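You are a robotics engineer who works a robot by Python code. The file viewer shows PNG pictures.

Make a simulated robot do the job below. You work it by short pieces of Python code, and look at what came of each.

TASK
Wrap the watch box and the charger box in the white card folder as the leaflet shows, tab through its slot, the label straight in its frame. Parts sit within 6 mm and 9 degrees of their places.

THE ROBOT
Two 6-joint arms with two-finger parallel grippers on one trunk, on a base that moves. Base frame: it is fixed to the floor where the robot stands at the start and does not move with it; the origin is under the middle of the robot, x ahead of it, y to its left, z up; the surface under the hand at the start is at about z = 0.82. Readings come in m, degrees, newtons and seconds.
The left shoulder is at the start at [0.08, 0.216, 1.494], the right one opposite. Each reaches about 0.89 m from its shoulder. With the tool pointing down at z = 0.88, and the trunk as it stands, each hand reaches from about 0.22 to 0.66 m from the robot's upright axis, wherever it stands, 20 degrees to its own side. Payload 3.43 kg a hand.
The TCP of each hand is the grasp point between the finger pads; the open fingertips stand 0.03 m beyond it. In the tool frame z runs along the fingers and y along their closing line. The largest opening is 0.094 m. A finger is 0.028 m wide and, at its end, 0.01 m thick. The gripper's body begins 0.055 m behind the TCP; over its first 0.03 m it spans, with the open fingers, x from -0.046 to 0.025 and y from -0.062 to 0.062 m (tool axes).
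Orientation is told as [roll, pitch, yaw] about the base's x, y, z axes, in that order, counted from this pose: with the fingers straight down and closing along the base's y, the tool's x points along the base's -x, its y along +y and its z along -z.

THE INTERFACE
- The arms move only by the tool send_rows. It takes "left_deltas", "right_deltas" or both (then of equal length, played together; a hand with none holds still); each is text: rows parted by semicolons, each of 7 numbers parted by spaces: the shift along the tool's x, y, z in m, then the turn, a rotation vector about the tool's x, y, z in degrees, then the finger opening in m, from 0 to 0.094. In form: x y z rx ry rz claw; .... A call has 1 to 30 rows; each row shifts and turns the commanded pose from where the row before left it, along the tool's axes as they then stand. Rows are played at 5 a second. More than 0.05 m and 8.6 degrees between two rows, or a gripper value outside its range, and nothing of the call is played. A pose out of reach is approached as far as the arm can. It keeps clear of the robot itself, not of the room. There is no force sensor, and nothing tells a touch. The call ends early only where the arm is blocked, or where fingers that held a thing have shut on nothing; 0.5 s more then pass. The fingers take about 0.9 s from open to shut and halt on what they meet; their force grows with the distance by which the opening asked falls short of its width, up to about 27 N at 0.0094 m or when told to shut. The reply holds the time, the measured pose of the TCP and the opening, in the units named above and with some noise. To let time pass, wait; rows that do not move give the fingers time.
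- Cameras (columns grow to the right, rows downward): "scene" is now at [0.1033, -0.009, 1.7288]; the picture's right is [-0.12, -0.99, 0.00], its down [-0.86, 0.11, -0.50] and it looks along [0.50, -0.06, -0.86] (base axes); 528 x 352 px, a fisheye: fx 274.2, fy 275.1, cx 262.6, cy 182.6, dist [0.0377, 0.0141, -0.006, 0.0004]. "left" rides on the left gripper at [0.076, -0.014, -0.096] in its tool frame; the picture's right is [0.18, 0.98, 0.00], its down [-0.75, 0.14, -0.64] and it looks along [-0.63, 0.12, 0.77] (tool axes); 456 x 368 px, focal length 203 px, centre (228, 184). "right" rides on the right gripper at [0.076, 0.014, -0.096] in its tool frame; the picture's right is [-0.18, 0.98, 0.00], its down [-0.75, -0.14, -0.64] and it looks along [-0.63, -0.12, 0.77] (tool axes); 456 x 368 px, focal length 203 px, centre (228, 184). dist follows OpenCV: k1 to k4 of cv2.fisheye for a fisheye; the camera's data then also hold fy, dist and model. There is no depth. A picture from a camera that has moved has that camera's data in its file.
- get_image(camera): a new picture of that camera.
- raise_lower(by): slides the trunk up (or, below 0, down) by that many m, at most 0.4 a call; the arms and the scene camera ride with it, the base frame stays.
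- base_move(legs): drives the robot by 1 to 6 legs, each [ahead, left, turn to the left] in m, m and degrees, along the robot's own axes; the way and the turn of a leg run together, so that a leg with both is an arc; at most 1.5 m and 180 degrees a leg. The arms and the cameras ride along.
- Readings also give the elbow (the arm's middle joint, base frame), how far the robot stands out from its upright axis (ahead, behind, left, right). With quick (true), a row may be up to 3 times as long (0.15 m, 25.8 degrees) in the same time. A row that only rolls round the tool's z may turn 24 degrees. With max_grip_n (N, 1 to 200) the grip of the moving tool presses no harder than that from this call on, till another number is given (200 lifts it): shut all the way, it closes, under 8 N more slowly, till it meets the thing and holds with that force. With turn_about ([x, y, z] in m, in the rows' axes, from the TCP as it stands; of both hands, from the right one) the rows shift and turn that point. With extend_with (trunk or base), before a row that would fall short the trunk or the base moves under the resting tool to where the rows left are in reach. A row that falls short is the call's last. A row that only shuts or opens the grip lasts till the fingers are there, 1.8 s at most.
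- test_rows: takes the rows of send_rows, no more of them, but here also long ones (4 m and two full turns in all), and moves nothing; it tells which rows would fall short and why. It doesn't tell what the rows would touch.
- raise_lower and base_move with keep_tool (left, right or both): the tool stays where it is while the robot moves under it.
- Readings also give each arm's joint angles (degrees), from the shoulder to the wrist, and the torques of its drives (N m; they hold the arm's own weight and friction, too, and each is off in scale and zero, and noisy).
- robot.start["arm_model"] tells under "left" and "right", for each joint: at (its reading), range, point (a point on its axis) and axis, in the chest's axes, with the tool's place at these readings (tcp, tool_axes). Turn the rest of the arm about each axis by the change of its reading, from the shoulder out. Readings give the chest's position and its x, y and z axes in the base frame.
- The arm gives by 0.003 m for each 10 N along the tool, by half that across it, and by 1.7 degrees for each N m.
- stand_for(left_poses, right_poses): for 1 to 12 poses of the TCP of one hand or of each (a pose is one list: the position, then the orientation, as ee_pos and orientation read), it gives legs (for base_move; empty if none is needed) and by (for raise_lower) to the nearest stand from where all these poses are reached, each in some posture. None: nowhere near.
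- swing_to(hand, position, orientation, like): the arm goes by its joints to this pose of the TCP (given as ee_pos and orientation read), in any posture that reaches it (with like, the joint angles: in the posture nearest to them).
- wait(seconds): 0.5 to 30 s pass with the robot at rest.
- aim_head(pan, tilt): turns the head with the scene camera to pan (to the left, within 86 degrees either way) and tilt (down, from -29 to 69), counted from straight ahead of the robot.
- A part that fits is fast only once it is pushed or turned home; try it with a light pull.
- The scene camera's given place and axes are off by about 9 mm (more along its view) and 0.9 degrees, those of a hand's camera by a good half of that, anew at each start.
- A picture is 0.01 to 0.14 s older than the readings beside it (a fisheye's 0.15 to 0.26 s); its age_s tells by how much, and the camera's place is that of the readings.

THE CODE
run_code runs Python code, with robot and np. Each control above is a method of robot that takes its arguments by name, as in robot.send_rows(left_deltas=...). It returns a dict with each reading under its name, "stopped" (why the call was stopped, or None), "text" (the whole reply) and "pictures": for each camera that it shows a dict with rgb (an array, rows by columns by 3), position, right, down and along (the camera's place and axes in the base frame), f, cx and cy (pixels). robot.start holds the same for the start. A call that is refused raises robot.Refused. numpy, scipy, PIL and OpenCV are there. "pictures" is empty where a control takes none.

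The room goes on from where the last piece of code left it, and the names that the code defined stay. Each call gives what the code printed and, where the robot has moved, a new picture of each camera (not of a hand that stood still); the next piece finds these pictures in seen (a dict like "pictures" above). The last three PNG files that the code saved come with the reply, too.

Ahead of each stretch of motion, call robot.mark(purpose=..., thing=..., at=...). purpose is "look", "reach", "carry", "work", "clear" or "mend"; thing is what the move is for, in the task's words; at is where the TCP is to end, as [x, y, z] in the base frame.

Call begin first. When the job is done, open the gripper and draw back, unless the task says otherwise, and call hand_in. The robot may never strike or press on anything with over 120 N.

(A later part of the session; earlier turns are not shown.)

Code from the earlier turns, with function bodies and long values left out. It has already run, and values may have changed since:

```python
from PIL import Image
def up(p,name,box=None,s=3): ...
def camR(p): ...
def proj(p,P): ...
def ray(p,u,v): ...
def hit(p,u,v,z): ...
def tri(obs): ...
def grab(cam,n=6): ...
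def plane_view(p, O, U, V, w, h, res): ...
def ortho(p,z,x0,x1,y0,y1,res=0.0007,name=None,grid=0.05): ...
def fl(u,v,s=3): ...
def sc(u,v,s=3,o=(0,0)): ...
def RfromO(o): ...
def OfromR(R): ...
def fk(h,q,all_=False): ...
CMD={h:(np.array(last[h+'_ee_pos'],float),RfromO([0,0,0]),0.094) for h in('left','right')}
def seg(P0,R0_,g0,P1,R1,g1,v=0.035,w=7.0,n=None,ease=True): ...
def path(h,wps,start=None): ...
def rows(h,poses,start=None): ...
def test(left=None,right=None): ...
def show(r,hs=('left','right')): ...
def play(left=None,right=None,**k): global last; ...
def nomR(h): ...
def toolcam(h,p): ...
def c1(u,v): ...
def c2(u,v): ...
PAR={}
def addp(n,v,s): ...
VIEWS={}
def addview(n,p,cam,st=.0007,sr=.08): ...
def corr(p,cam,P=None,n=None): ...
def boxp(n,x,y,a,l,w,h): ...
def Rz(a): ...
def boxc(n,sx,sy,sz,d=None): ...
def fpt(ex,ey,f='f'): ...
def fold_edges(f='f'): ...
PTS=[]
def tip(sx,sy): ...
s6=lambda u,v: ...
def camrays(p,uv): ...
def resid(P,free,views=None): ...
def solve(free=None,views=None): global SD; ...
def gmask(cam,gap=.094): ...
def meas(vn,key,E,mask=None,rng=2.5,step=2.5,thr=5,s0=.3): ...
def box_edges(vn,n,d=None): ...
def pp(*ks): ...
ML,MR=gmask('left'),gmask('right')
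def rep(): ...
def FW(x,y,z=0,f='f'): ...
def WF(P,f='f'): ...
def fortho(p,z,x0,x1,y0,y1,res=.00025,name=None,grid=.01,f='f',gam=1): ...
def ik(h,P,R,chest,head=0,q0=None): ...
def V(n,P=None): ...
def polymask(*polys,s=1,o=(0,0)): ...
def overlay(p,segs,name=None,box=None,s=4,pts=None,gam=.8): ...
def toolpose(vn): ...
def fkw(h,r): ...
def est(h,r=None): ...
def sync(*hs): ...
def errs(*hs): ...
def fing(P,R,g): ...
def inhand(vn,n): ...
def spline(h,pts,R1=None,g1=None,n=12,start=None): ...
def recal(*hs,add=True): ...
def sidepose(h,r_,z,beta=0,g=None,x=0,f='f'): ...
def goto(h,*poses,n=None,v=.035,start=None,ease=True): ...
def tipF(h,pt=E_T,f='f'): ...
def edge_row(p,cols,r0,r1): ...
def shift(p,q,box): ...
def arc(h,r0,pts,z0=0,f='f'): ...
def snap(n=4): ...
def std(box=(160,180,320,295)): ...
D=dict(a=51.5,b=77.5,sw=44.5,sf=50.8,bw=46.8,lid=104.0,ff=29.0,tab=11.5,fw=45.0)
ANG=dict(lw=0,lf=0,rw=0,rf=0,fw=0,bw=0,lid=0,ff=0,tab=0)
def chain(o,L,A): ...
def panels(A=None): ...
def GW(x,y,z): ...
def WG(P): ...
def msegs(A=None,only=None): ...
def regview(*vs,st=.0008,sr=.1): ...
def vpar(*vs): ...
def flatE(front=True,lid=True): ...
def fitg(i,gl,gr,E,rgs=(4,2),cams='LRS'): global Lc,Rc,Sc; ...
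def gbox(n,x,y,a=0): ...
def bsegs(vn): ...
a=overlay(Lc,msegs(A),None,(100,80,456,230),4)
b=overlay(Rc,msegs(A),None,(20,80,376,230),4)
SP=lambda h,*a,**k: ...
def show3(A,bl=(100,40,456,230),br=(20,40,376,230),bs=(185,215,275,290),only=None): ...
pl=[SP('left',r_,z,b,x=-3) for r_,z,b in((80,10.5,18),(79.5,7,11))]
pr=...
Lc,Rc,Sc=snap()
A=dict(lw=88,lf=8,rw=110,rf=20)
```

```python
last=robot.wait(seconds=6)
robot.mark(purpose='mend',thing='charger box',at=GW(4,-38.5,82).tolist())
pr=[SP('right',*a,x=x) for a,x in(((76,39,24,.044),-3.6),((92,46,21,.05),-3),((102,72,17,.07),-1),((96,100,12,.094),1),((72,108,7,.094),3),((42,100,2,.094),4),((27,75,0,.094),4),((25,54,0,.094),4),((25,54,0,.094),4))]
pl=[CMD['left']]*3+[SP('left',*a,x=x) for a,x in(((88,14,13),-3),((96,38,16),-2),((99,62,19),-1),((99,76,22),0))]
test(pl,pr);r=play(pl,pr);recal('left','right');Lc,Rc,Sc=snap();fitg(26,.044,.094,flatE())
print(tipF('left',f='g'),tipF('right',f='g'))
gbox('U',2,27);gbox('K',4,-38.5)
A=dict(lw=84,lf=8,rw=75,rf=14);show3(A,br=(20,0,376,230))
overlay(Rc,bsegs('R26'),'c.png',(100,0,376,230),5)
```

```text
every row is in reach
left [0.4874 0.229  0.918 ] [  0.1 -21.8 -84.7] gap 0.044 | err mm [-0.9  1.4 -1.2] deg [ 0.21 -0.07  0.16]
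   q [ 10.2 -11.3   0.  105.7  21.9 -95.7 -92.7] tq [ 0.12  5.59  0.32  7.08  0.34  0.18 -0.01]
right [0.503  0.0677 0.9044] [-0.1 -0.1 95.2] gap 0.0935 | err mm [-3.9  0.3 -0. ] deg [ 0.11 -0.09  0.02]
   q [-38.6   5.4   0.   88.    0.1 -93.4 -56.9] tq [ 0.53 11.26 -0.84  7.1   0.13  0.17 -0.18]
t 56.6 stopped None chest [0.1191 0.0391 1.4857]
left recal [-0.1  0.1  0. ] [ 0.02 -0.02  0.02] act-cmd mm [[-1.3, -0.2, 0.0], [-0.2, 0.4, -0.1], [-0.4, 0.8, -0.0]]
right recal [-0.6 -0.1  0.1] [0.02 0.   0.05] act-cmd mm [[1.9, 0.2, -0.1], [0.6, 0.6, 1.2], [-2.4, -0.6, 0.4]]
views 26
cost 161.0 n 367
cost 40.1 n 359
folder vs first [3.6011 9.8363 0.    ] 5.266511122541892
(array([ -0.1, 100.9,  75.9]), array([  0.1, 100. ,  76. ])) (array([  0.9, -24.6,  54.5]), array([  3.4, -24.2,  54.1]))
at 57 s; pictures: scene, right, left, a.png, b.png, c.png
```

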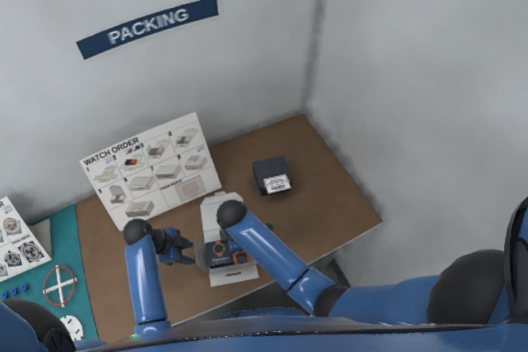

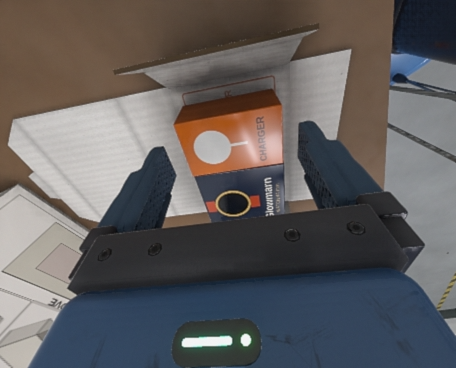

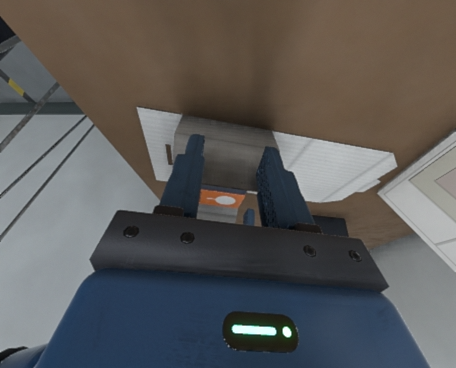

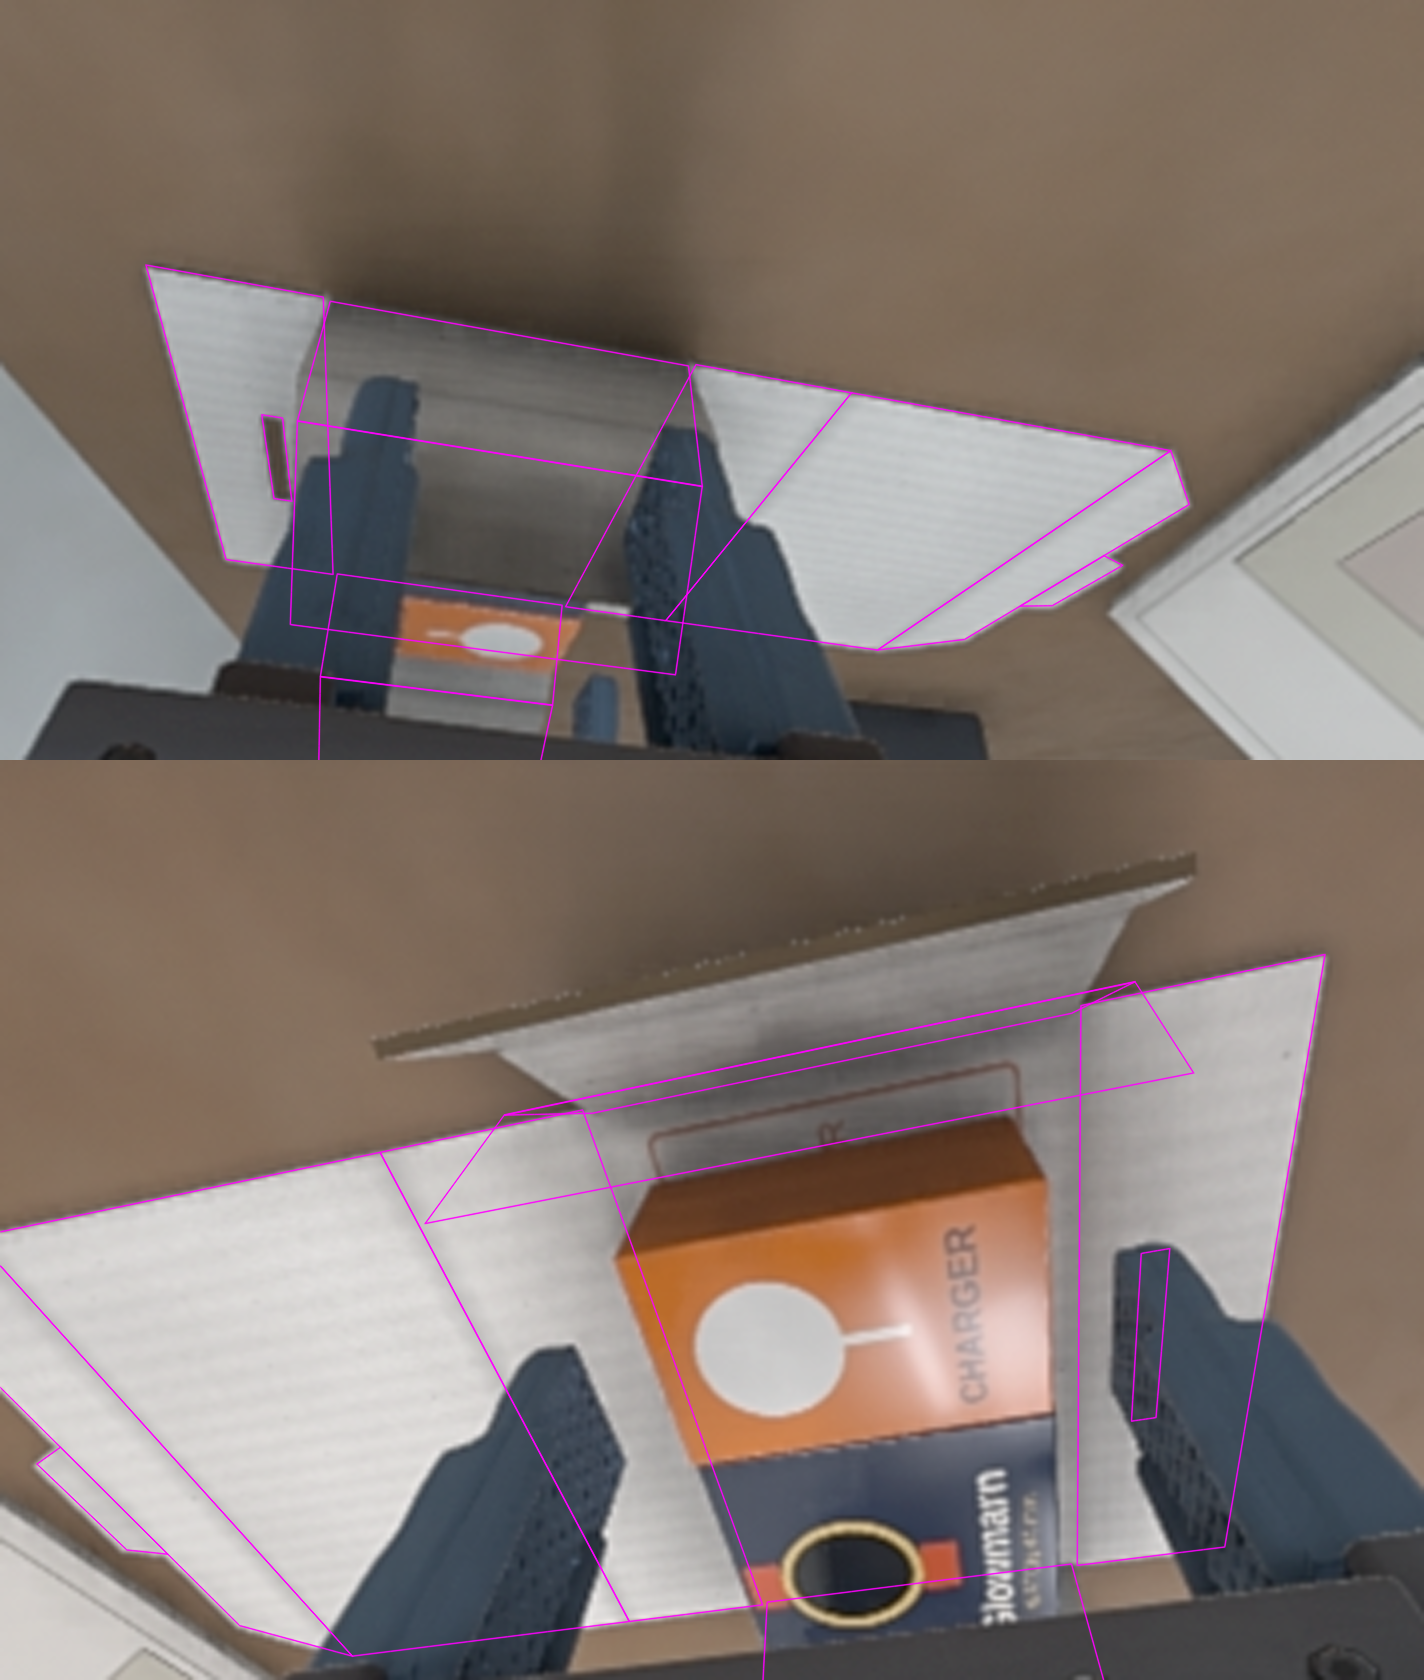

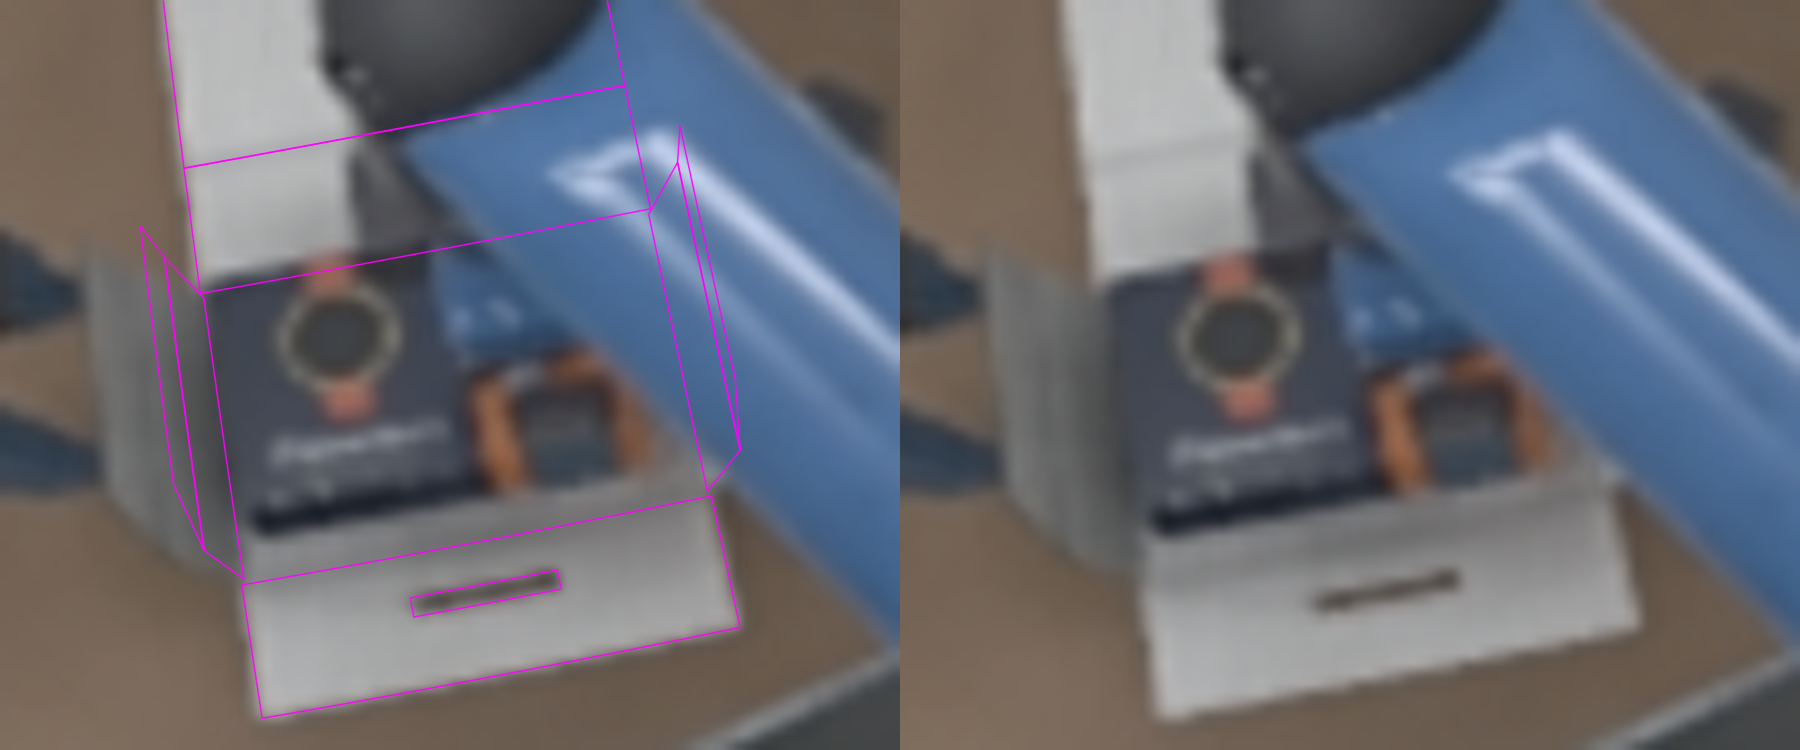

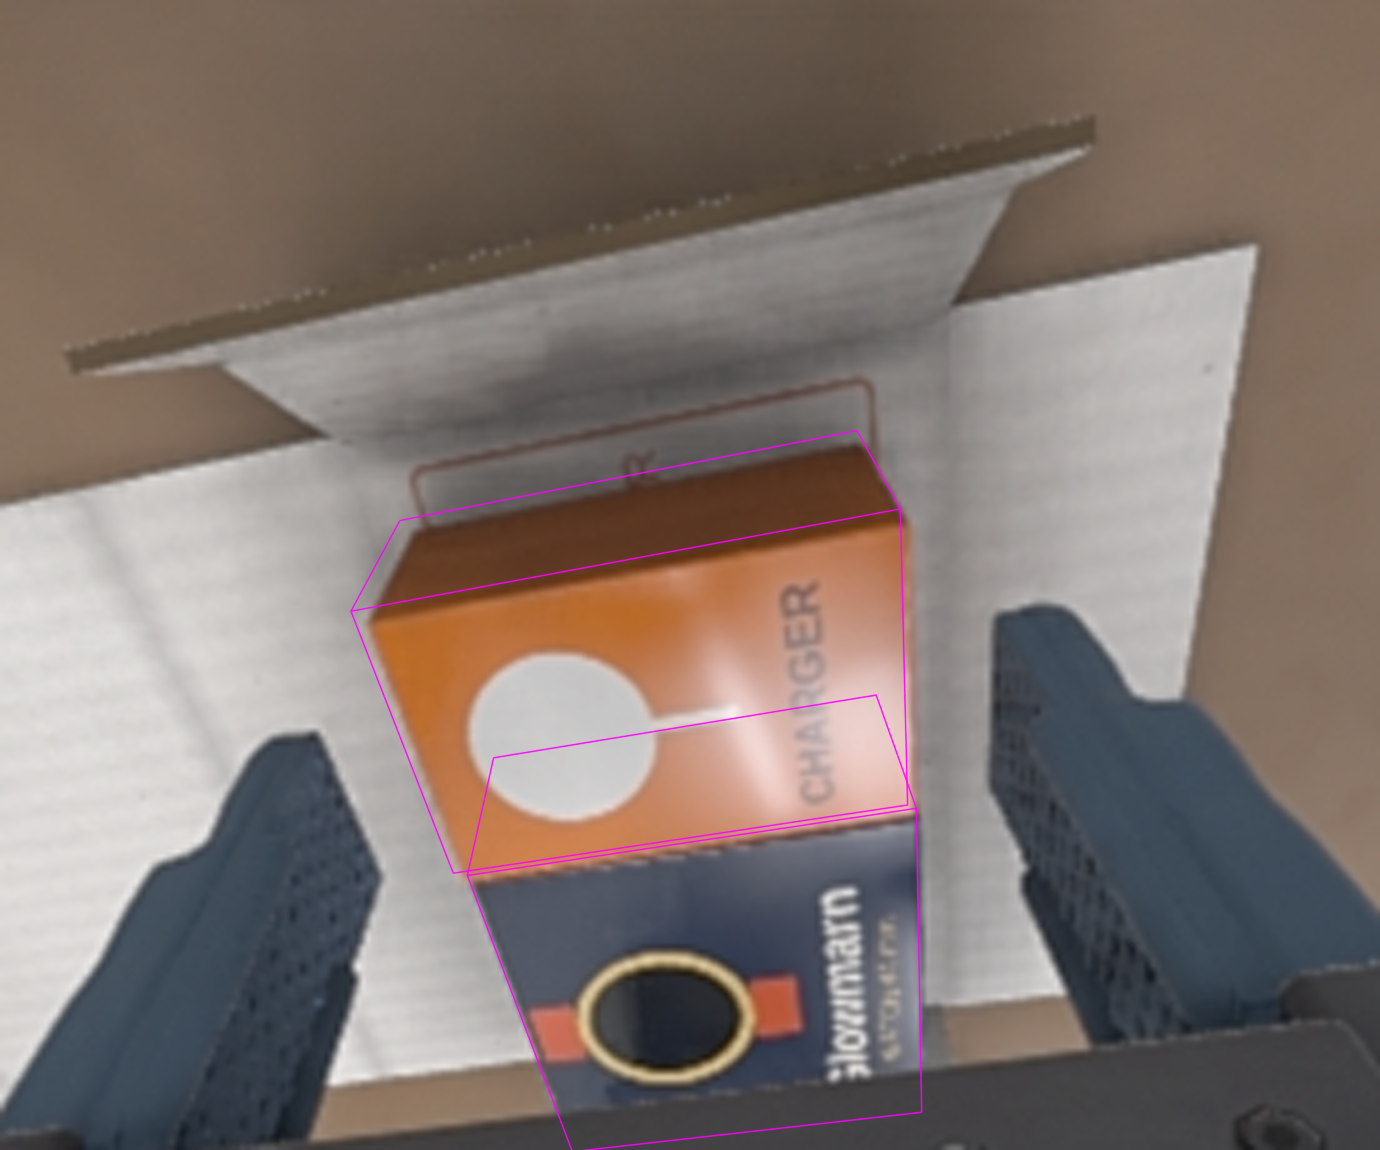

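```python
for k in ANG: addp('A_'+k,0,10)
for k in D: addp('D_'+k,D[k]/1000,.0007)
addp('th',.0015,.0005);addp('hz',.00075,.0005)
def cpt(kind,i,w,side=0,frac=1):
    # point at the end of link i of a chain, across-position w (mm), side +1 inner face, -1 outer face, 0 middle
    o,L,A={'l':('b',['sw','sf'],['lw','lf']),'r':('b',['sw','sf'],['rw','rf']),'f':('a',['fw'],['fw']),'b':('a',['bw','lid','ff','tab'],['bw','lid','ff','tab'])}[kind]
    def F(P):
        r=P['D_'+o];z=P['hz'];th=0
        for j in range(i+1):
            th+=P['A_'+A[j]];l=P['D_'+L[j]]*(frac if j==i else 1);r+=l*np.cos(th);z+=l*np.sin(th)
        off=P['th']*(1+side)/2-P['hz'];r-=off*np.sin(th);z+=off*np.cos(th);ww=w/1000
        q={'l':[ww,r,z],'r':[ww,-r,z],'f':[-r,ww,z],'b':[r,ww,z]}[kind]
        return np.array([P['gx'],P['gy'],P['zt']])+Rz(P['ga'])@q
    return F
def setA(**A):
    for k,v in A.items(): PAR['A_'+k]=np.radians(v);ANG[k]=v
def getA():
    for k in ANG: ANG[k]=round(float(np.degrees(PAR['A_'+k])),1)
    return ANG
setA(lw=70,lf=6,rw=57,rf=14)
c5=lambda u,v:sc(u,v,5,(100,0))
for uv,f in(((64,348),cpt('r',1,41.7,-1)),((74,375),cpt('r',1,41.7,1)),((1096,114),cpt('r',1,-41.7,-1)),((1095,143),cpt('r',1,-41.7,1)),((219,365),cpt('r',0,49.7,1)),((1017,185),cpt('r',0,-49.7,1))): PTS.append(('R26',f,c5(*uv),.6))
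c4=lambda u,v:sc(u,v,4,(100,40))
for uv,f in(((298,374),cpt('l',0,-49.7,-1)),((714,438),cpt('l',0,49.7,-1))): PTS.append(('L26',f,c4(*uv),1.5))
gbox('K',2,-37);vs=['L26','R26','S26'];fr=['gx','gy','ga','A_lw','A_lf','A_rw','A_rf','th','hz','D_sw','D_sf','D_b','Kx','Ky','Ka','Ux','Uy','Ua']+vpar(*vs)
for rg in(4,2):
    meas('L26','tip',[(cpt('l',1,-20,1),cpt('l',1,30,1))],gmask('left',.044),rg,thr=3);meas('S26','tip',[(cpt('l',1,-40,0),cpt('l',1,40,0))],None,2,thr=3)
    meas('R26','K',box_edges('R26','K','C'),MR,2.5);meas('R26','U',[(boxc('U',s,-1,1,'W'),boxc('U',s,1,1,'W')) for s in(1,-1)],MR,2.5);meas('S26','U',box_edges('S26','U','W'),None,1)
    solve(fr,vs)
print(getA());pp('th','hz','D_sw','D_sf','D_b')
def boxrep():
    for n in'UK': print(n,WG([PAR[n+'x'],PAR[n+'y'],.82]).round(1),round(np.degrees(PAR[n+'a']-PAR['ga']),2))
boxrep();P,R=toolpose('R26');print(WG(P),WG(CMD['right'][0]),tipF('left',f='g'),WG(cpt('l',1,0,-1)(PAR)))
```

```text
cost 101.5 n 651
cost 99.3 n 651
{'lw': 67.7, 'lf': 14.2, 'rw': 60.9, 'rf': 19.8, 'fw': 0.0, 'bw': 0.0, 'lid': 0.0, 'ff': 0.0, 'tab': 0.0}
th=1.8(0.2)  hz=0.4(0.4)  D_sw=43.9(0.5)  D_sf=50.6(0.5)  D_b=77.2(0.7)
U [ 1.9 30.4 -0.4] -0.06
K [  3.3 -36.2  -0.4] 0.06
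[  2.8399 -38.909   85.0855] [  4.0036 -37.6708  84.115 ] (array([  0.4, 100.9,  75.9]), array([  0.7, 100.1,  76. ])) [ -0.     101.3865  91.0832]
at 57 s; pictures: none, as the robot has not moved
```

```python
RG=Rz(PAR['ga'])
def rel(h,*ds,start=None):
    P,R,g=start or CMD[h];out=[]
    for d in ds:
        P=P+Rz(PAR['ga'])@np.array(d[:3])/1000;g=d[3] if len(d)>3 else g;out.append((P,R,g))
    return out
robot.mark(purpose='mend',thing='charger box',at=GW(1,-48,57).tolist())
r=play(right=rel('right',(.3,0,-15),(.2,0,-12),(0,0,0,0.0)),max_grip_n=10)
if r['right_finger_gap']>.07:
    r=play(right=rel('right',(0,-1,2),(-1.6,-7.5,0),(0,-1,-1.7),(0,0,0)))
Lc,Rc,Sc=snap();gbox('K',1.5,-46)
fitg(27,.044,.079,flatE(),cams='LR')
for rg in(3,2):
    meas('R27','K',box_edges('R27','K','C'),gmask('right',.079),rg);solve(['Kx','Ky','Ka'],['R27'])
boxrep();overlay(Rc,box_edges('R27','K','C'),'c.png',(100,0,376,230),5)
```

```text
right [0.5058 0.0682 0.8768] [ 0.  -0.1 95.2] gap 0.0794 | err mm [-1.   0.9 -0.7] deg [ 0.08  0.01 -0.03]
   q [-38.6   6.    0.   82.5   0.2 -88.5 -56.9] tq [ 0.21 11.8  -0.73  6.79  0.    0.26 -0.07]
t 59.3 stopped None chest [0.1189 0.0393 1.4857]
right [0.505  0.0577 0.8774] [ 0.  -0.1 95.2] gap 0.0793 | err mm [-1.   0.  -0.4] deg [ 0.08  0.01 -0.03]
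   q [-37.3   5.1   0.   83.6   0.2 -88.7 -58.2] tq [ 0.39 11.72 -0.92  6.69 -0.04  0.28 -0.07]
t 60.6 stopped None chest [0.119  0.0395 1.4857]
views 27
cost 77.7 n 276
cost 5.7 n 267
folder vs first [4.0521 9.5706 0.    ] 5.263041954003869
cost 26.8 n 269
cost 39.0 n 275
U [ 0.9 30.6 -0.4] -0.08
K [  2.8 -45.6  -0.4] 0.61
at 61 s; pictures: scene, right, c.png
```

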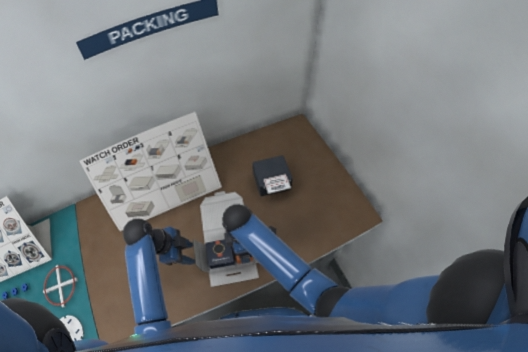

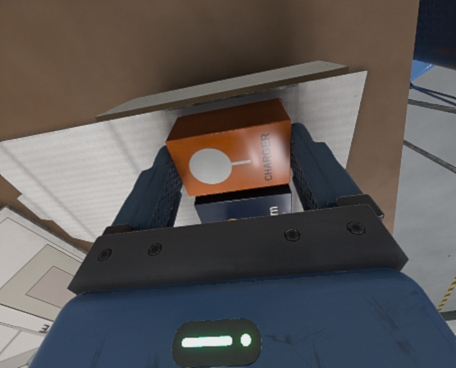

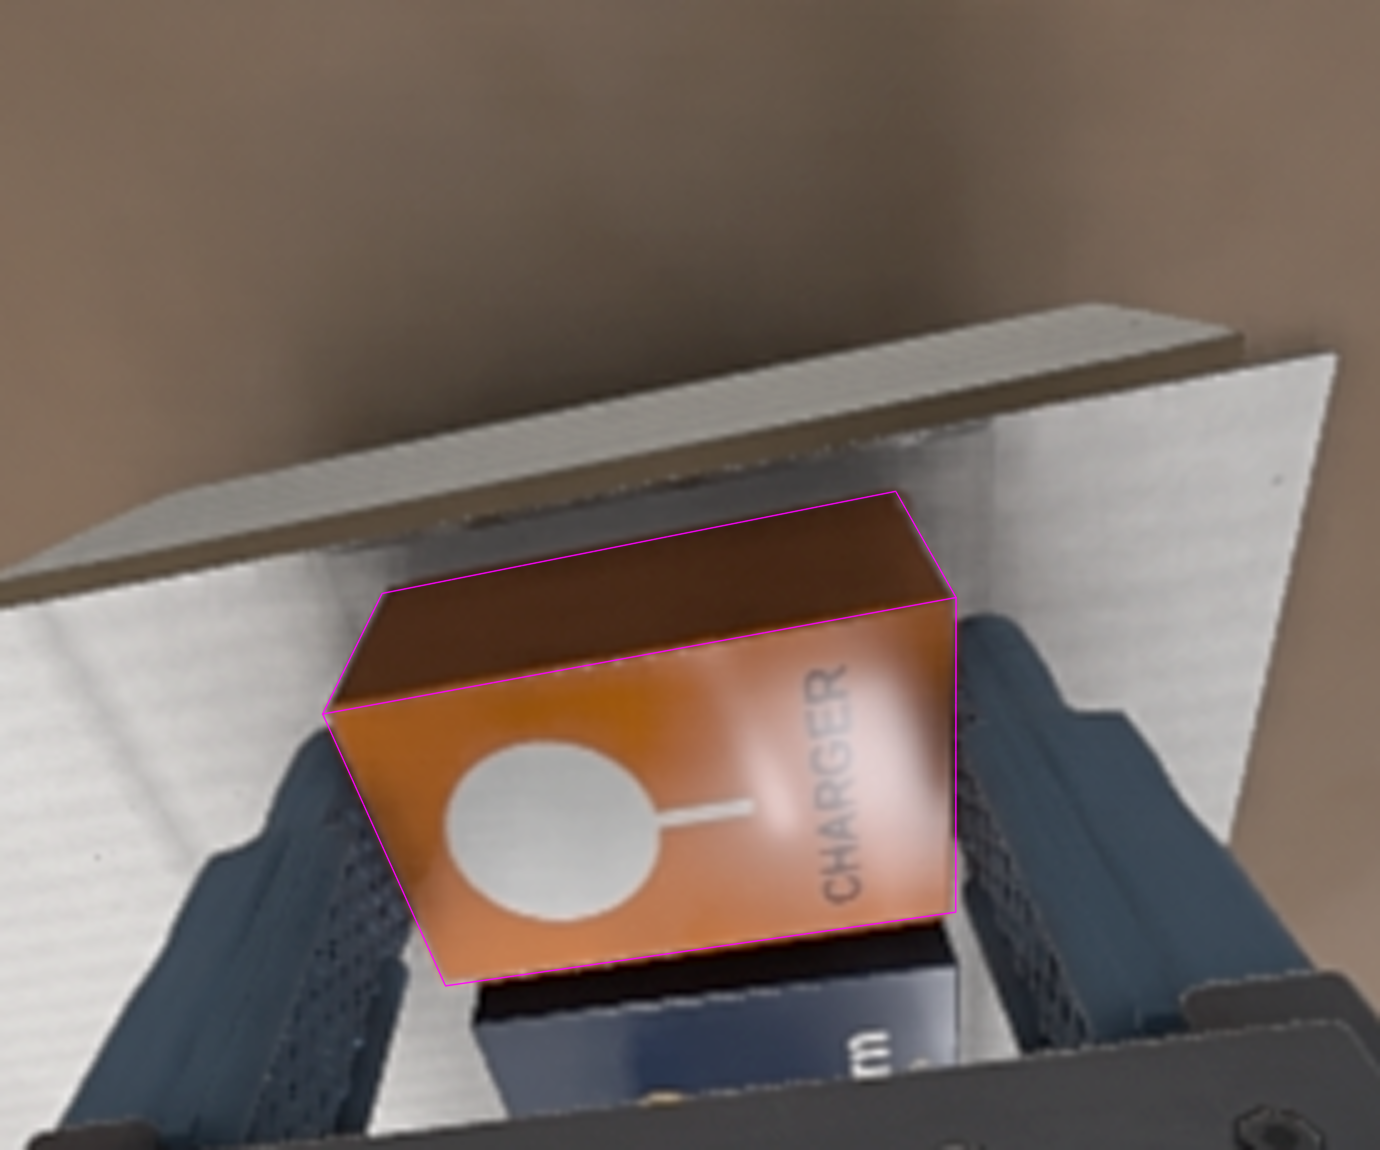

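```python
def sidept(h,r_,z,beta,xt,g=None,x=0):
    s=1 if h=='left' else -1;R=RfromO([0,-beta,np.degrees(PAR['ga'])-90*s])
    return (GW(x,s*r_,z)-R@[xt/1000,0,.03],R,CMD[h][2] if g is None else g)
def u(a): return np.array([np.cos(np.radians(a)),np.sin(np.radians(a))])
def flappose(h,w,al,beta=15,dz=0,g=.044):
    c=np.array([77.3,.8])+44*u(w)
    if al<=180-beta: p=c+50.6*u(al)+.9*u(al-90);xt=3
    else: p=c+39.6*u(al)+.9*u(al-90);xt=14
    return sidept(h,p[0],p[1]+dz,beta,xt,g,x=1)
robot.mark(purpose='reach',thing='side flaps of the card folder',at=flappose('right',61,81)[0].tolist())
r=play(right=rel('right',(0,0,0,.094)))
pr=[sidept('right',*a,x=2) for a in((48,52,0,0,.094),(58,84,4,1,.094),(80,103,9,2,.08),(101,104,13,3,.05),(106,99,15,3,.044))]+[flappose('right',61,81,dz=3)]*2
pl=[sidept('left',*a,x=1) for a in((120,84,20,3),(121,100,17,3),(112,104,15,3),(102,100,15,3))]+[flappose('left',68,82,dz=3)]*3
test(pl,pr);r=play(pl,pr);Lc,Rc,Sc=snap()
print(tipF('left',np.array([.003,0,.03]),'g'),tipF('right',np.array([.003,0,.03]),'g'));std()
```

```text
right [0.5052 0.0577 0.8771] [ 0.  -0.1 95.2] gap 0.0939 | err mm [-0.8  0.  -0.7] deg [ 0.08  0.01 -0.03]
   q [-37.3   5.1   0.   83.5   0.2 -88.6 -58.2] tq [ 0.45 11.9  -0.45  6.85  0.07  0.15 -0.1 ]
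t 61.1 stopped None chest [0.1192 0.0394 1.4857]
every row is in reach
left [0.4916 0.2105 0.9465] [ -0.2 -15.  -84.6] gap 0.044 | err mm [ 0.4 -0.   1.7] deg [-0.02  0.19  0.09]
   q [  1.7 -10.8   0.  111.6  15.2 -99.5 -83.4] tq [ 0.26  4.93  0.23  7.29  0.22  0.16 -0.05]
right [ 0.5105 -0.0086  0.9414] [ -0.1 -15.2  95.4] gap 0.0754 | err mm [-0.7 -1.2 -0.9] deg [ 0.21 -0.08  0.11]
   q [-20.2  -3.3   0.  103.4  14.7 -95.8 -73.4] tq [ 0.8   8.78 -1.01  7.23  0.38  0.17 -0.1 ]
t 63.1 stopped None chest [0.119  0.0394 1.4857]
views 28
(array([  1.8, 100.6,  97.2]), array([  1. , 101.7,  94.6])) (array([  -0.6, -108.3,   92.3]), array([   1. , -107.4,   92.1]))
at 65 s; pictures: scene, right, left, a.png, b.png
```

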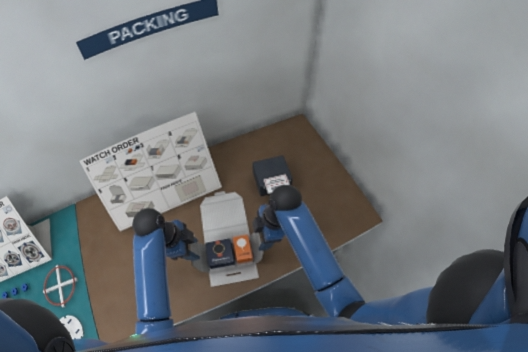

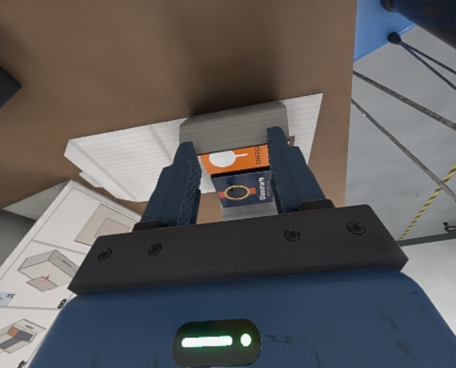

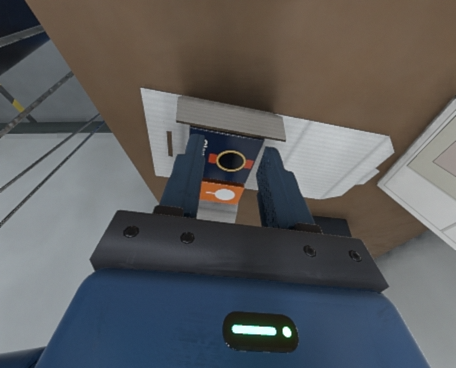

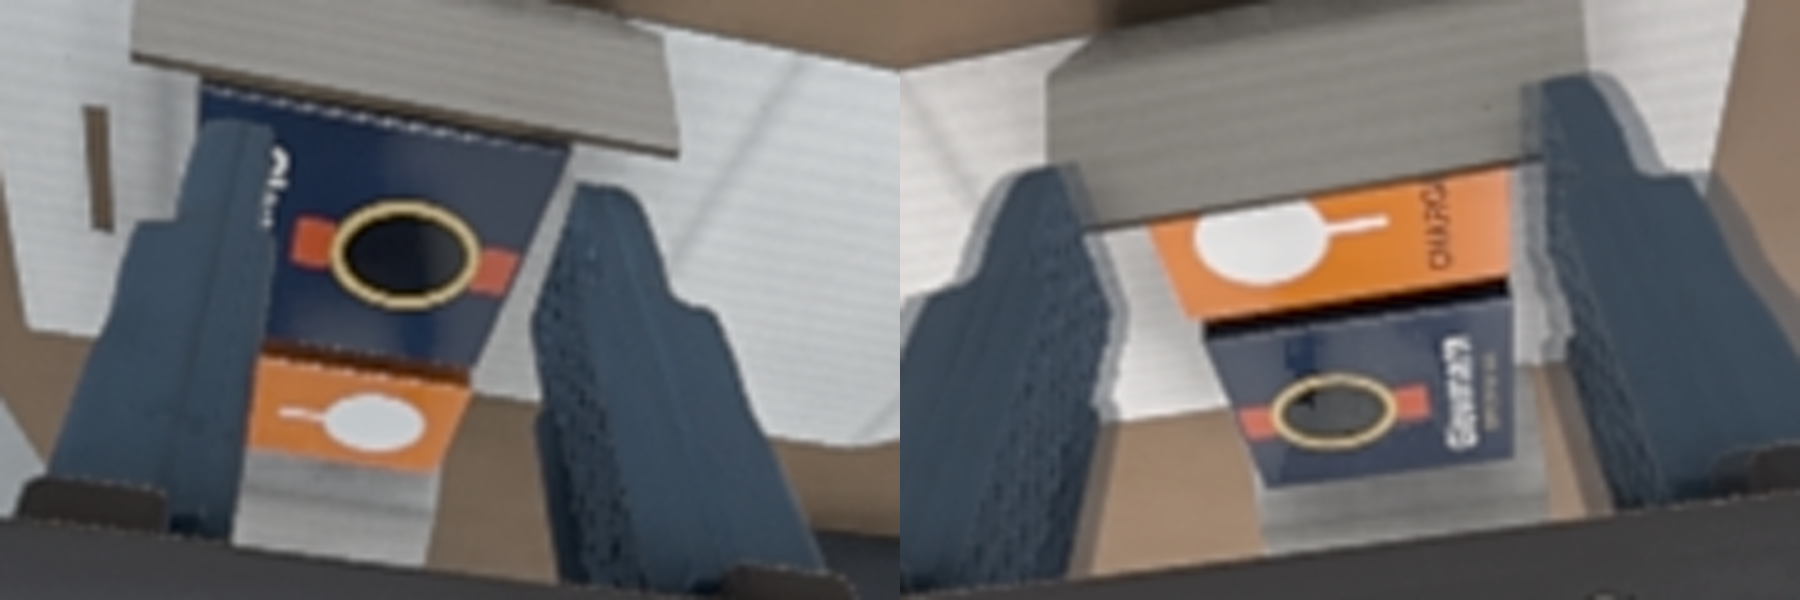

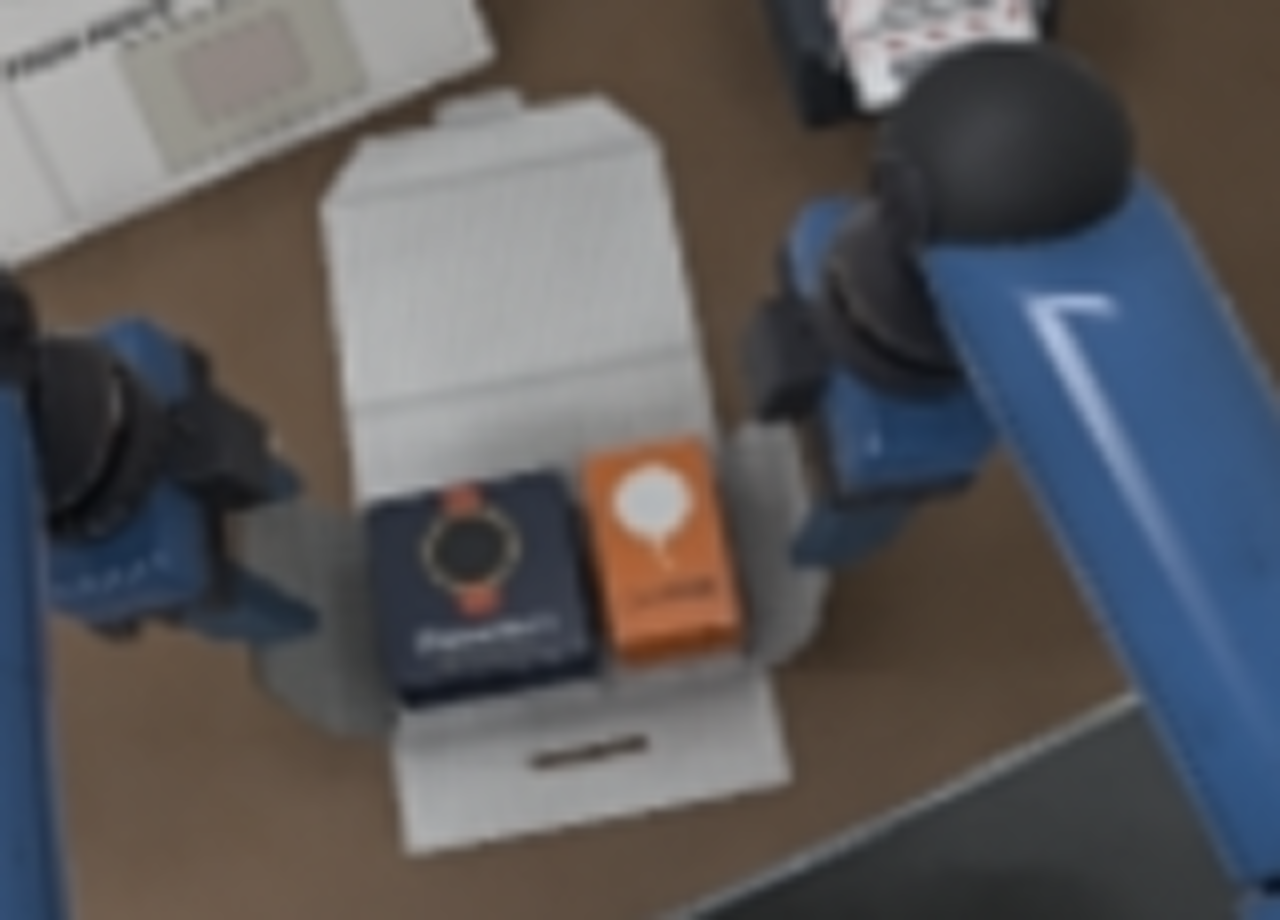

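```python
r=play([CMD['left']],[CMD['right']],max_grip_n=200)
Lc,Rc,Sc=snap();fitg(29,.044,r['right_finger_gap'],flatE())
a=overlay(Lc,[],None,(160,85,310,165),10);b=overlay(Rc,[],None,(160,85,310,165),10)
Image.fromarray(np.vstack([a,b])).save('a.png')
```

```text
left [0.4916 0.2105 0.9465] [ -0.2 -15.  -84.6] gap 0.044 | err mm [ 0.4 -0.   1.7] deg [-0.02  0.19  0.09]
   q [  1.7 -10.8   0.  111.6  15.2 -99.5 -83.4] tq [ 0.31  5.14  0.24  7.07  0.22  0.16 -0.06]
right [ 0.5107 -0.0085  0.9411] [  0.  -15.1  95.3] gap 0.0438 | err mm [-0.5 -1.1 -1.2] deg [0.1  0.01 0.04]
   q [-20.2  -3.2   0.  103.3  14.7 -95.9 -73.3] tq [ 0.34  9.23 -0.85  7.14  0.3   0.16 -0.06]
t 65.4 stopped None chest [0.1191 0.0393 1.4857]
views 29
cost 60.6 n 349
cost 25.2 n 346
folder vs first [3.6954 9.4647 0.    ] 5.296729355920241
at 65 s; pictures: scene, right, a.png
```

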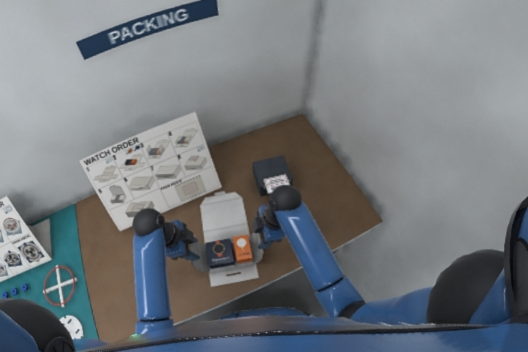

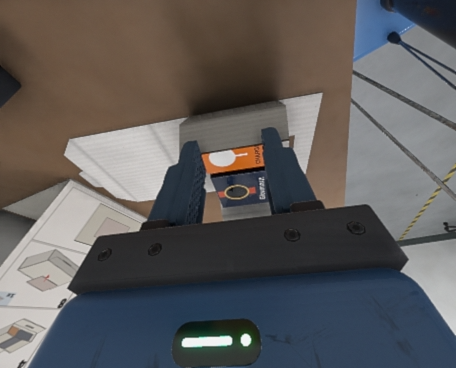

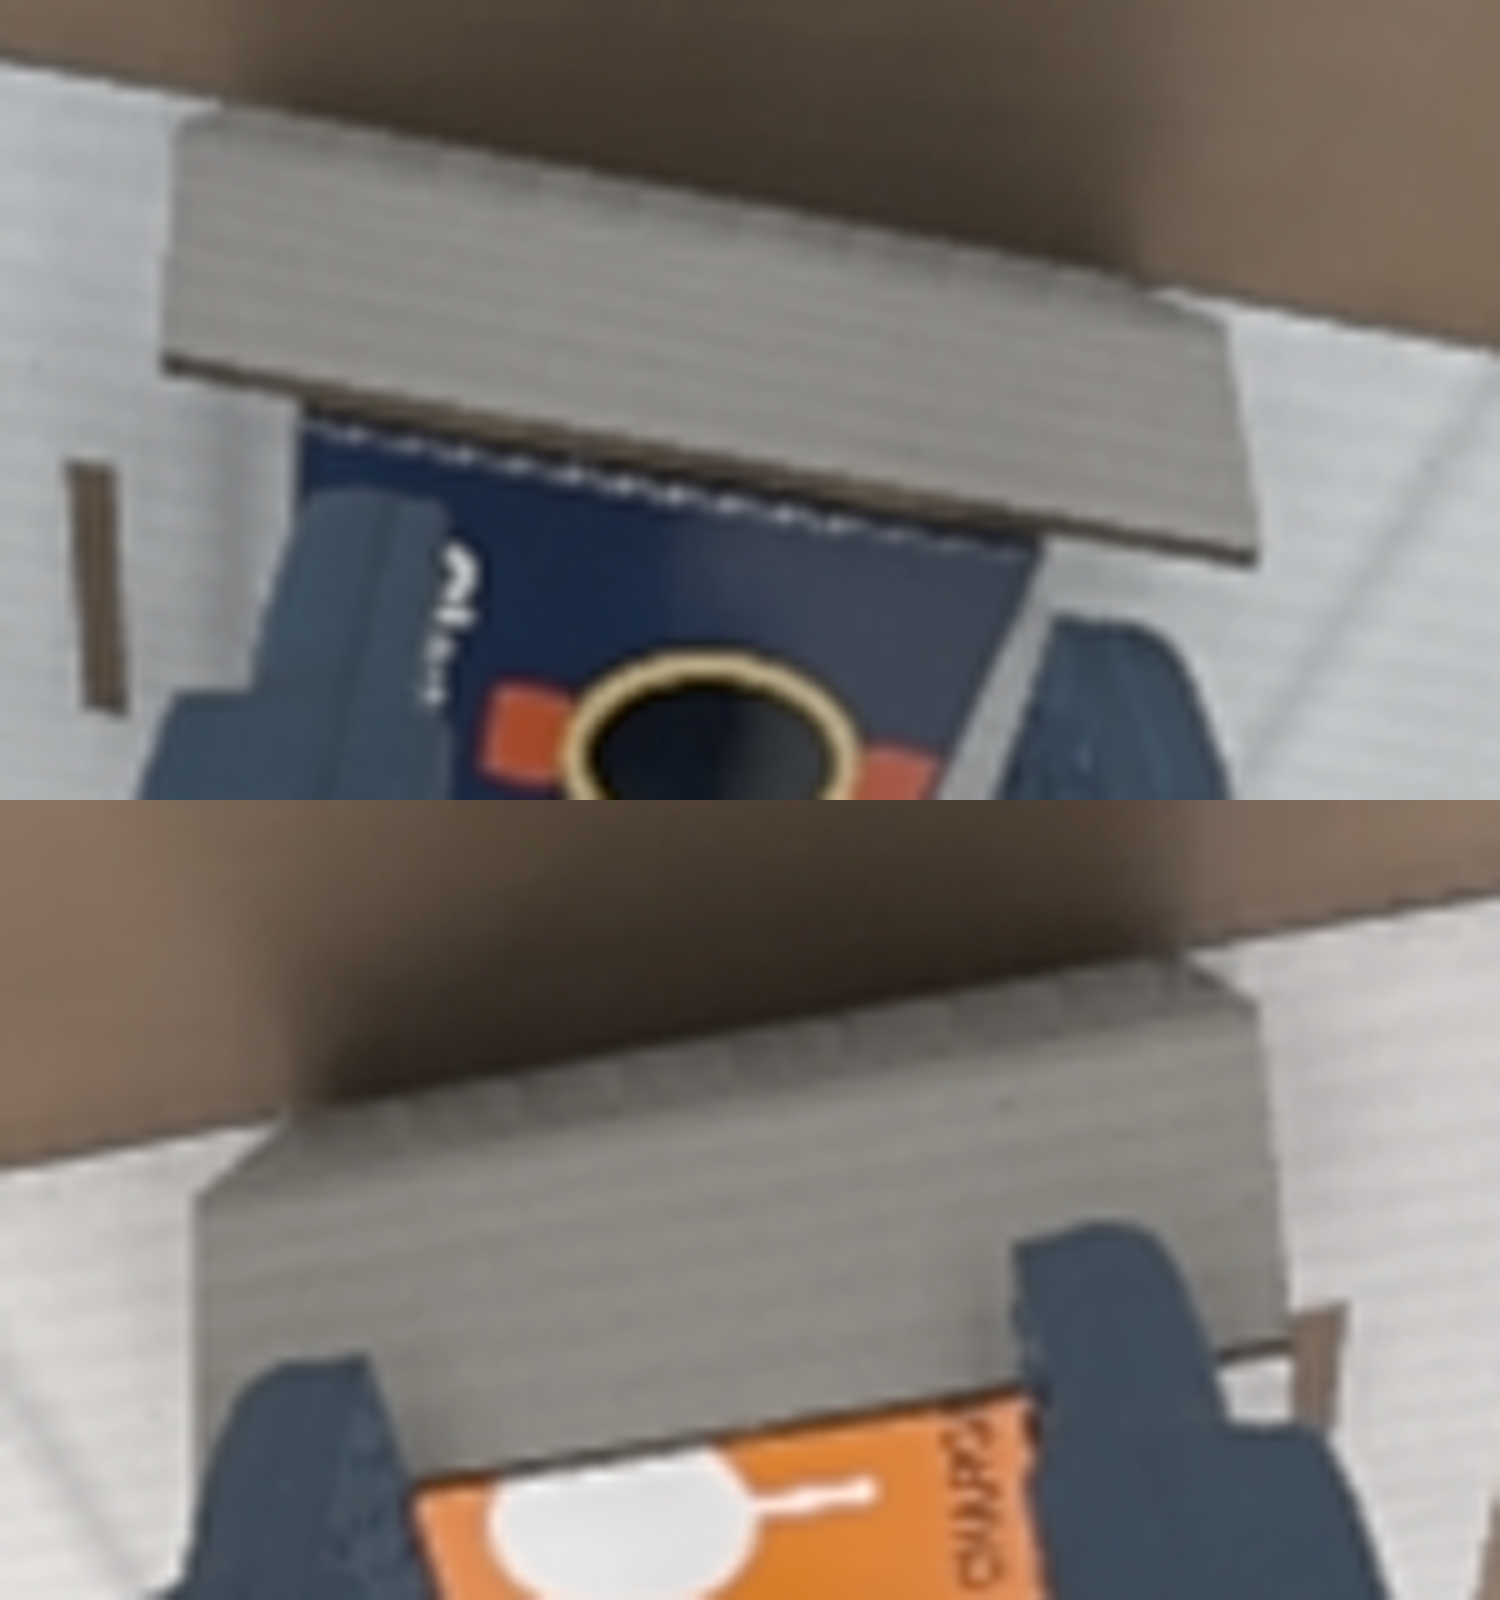

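```python
cc=lambda u,v:sc(u,v%800,10,(160,85))
for uv,f in(((178,130),cpt('l',0,-49.7,-1)),((1224,325),cpt('l',0,49.7,-1)),((160,354),cpt('l',1,-41.7,-1)),((1260,551),cpt('l',1,41.7,-1))): PTS.append(('L29',f,cc(*uv),.5))
for uv,f in(((197,1198),cpt('r',0,49.7,-1)),((1258,1005),cpt('r',0,-49.7,-1)),((1291,1338),cpt('r',1,-41.7,-1))): PTS.append(('R29',f,cc(*uv),.5))
solve(['A_lw','A_lf','A_rw','A_rf','D_sw','D_sf'],['L29','R29']);print(getA());pp('D_sw','D_sf')
print(WG(cpt('l',1,0,0)(PAR)),WG(cpt('r',1,0,0)(PAR)))
for v in('L29','R29'):
    P,R=toolpose(v);print(WG(P+R@[.003,0,.03]))
```

```text
cost 24.5 n 275
{'lw': 60.2, 'lf': 13.5, 'rw': 62.0, 'rf': 18.1, 'fw': 0.0, 'bw': 0.0, 'lid': 0.0, 'ff': 0.0, 'tab': 0.0}
D_sw=43.9(0.5)  D_sf=50.6(0.6)
[  0.     112.8015  87.3068] [  -0.     -106.0835   89.1951]
[  3.1645 101.1181  97.4097]
[  -0.1072 -109.3434   91.6644]
at 65 s; pictures: none, as the robot has not moved
```

```python
def off(p,dx=0,dy=0,dz=0): return (p[0]+Rz(PAR['ga'])@np.array([dx,dy,dz])/1000,p[1],p[2])
pl=[flappose('left',60,74,dz=5),flappose('left',60,74,dz=-1)]+[flappose('left',w,a,dz=-1) for w,a in((64,92),(67,108),(68,123),(68,138),(68,138))]
pr=[flappose('right',62,80,dz=3),flappose('right',62,80,dz=-.5)]+[flappose('right',w,a) for w,a in((65,96),(67,110),(68,124),(68,138),(68,138))]
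robot.mark(purpose='work',thing='side flaps of the card folder',at=flappose('left',64,176)[0].tolist())
test(pl+[flappose('left',66,160),flappose('left',64,176)],pr+[flappose('right',66,160),flappose('right',64,176)])
r=play(pl,pr);Lc,Rc,Sc=snap();fitg(30,.044,.044,flatE())
print(tipF('left',np.array([.003,0,.03]),'g'),tipF('right',np.array([.003,0,.03]),'g'))
show3(dict(lw=68,lf=70,rw=68,rf=70),only=['lw','lf','rw','rf'])
```

```text
every row is in reach
left [0.4942 0.1667 0.9258] [ -0.2 -14.9 -84.6] gap 0.044 | err mm [-0.7  1.1  0.5] deg [0.08 0.2  0.05]
   q [ -7.  -10.3   0.  107.3  14.7 -93.7 -76.1] tq [ 0.9   5.43  0.06  7.33  0.2   0.27 -0.06]
right [0.5068 0.0444 0.9267] [  0.  -15.1  95.3] gap 0.0438 | err mm [0.5 1.5 0.4] deg [0.1  0.01 0.  ]
   q [-28.3  -0.4   0.   97.5  13.9 -91.1 -66.3] tq [ 0.27  9.63 -0.98  6.45  0.26  0.34 -0.04]
t 67.0 stopped None chest [0.1188 0.0393 1.4857]
views 30
cost 134.9 n 445
cost 35.1 n 428
folder vs first [3.968  9.6892 0.    ] 5.312286351866382
(array([-0.4, 57. , 75.9]), array([ 0.7, 56.6, 75.1])) (array([  1.2, -56.4,  77.4]), array([  0.7, -57. ,  76.1]))
at 67 s; pictures: scene, right, left, a.png, b.png
```

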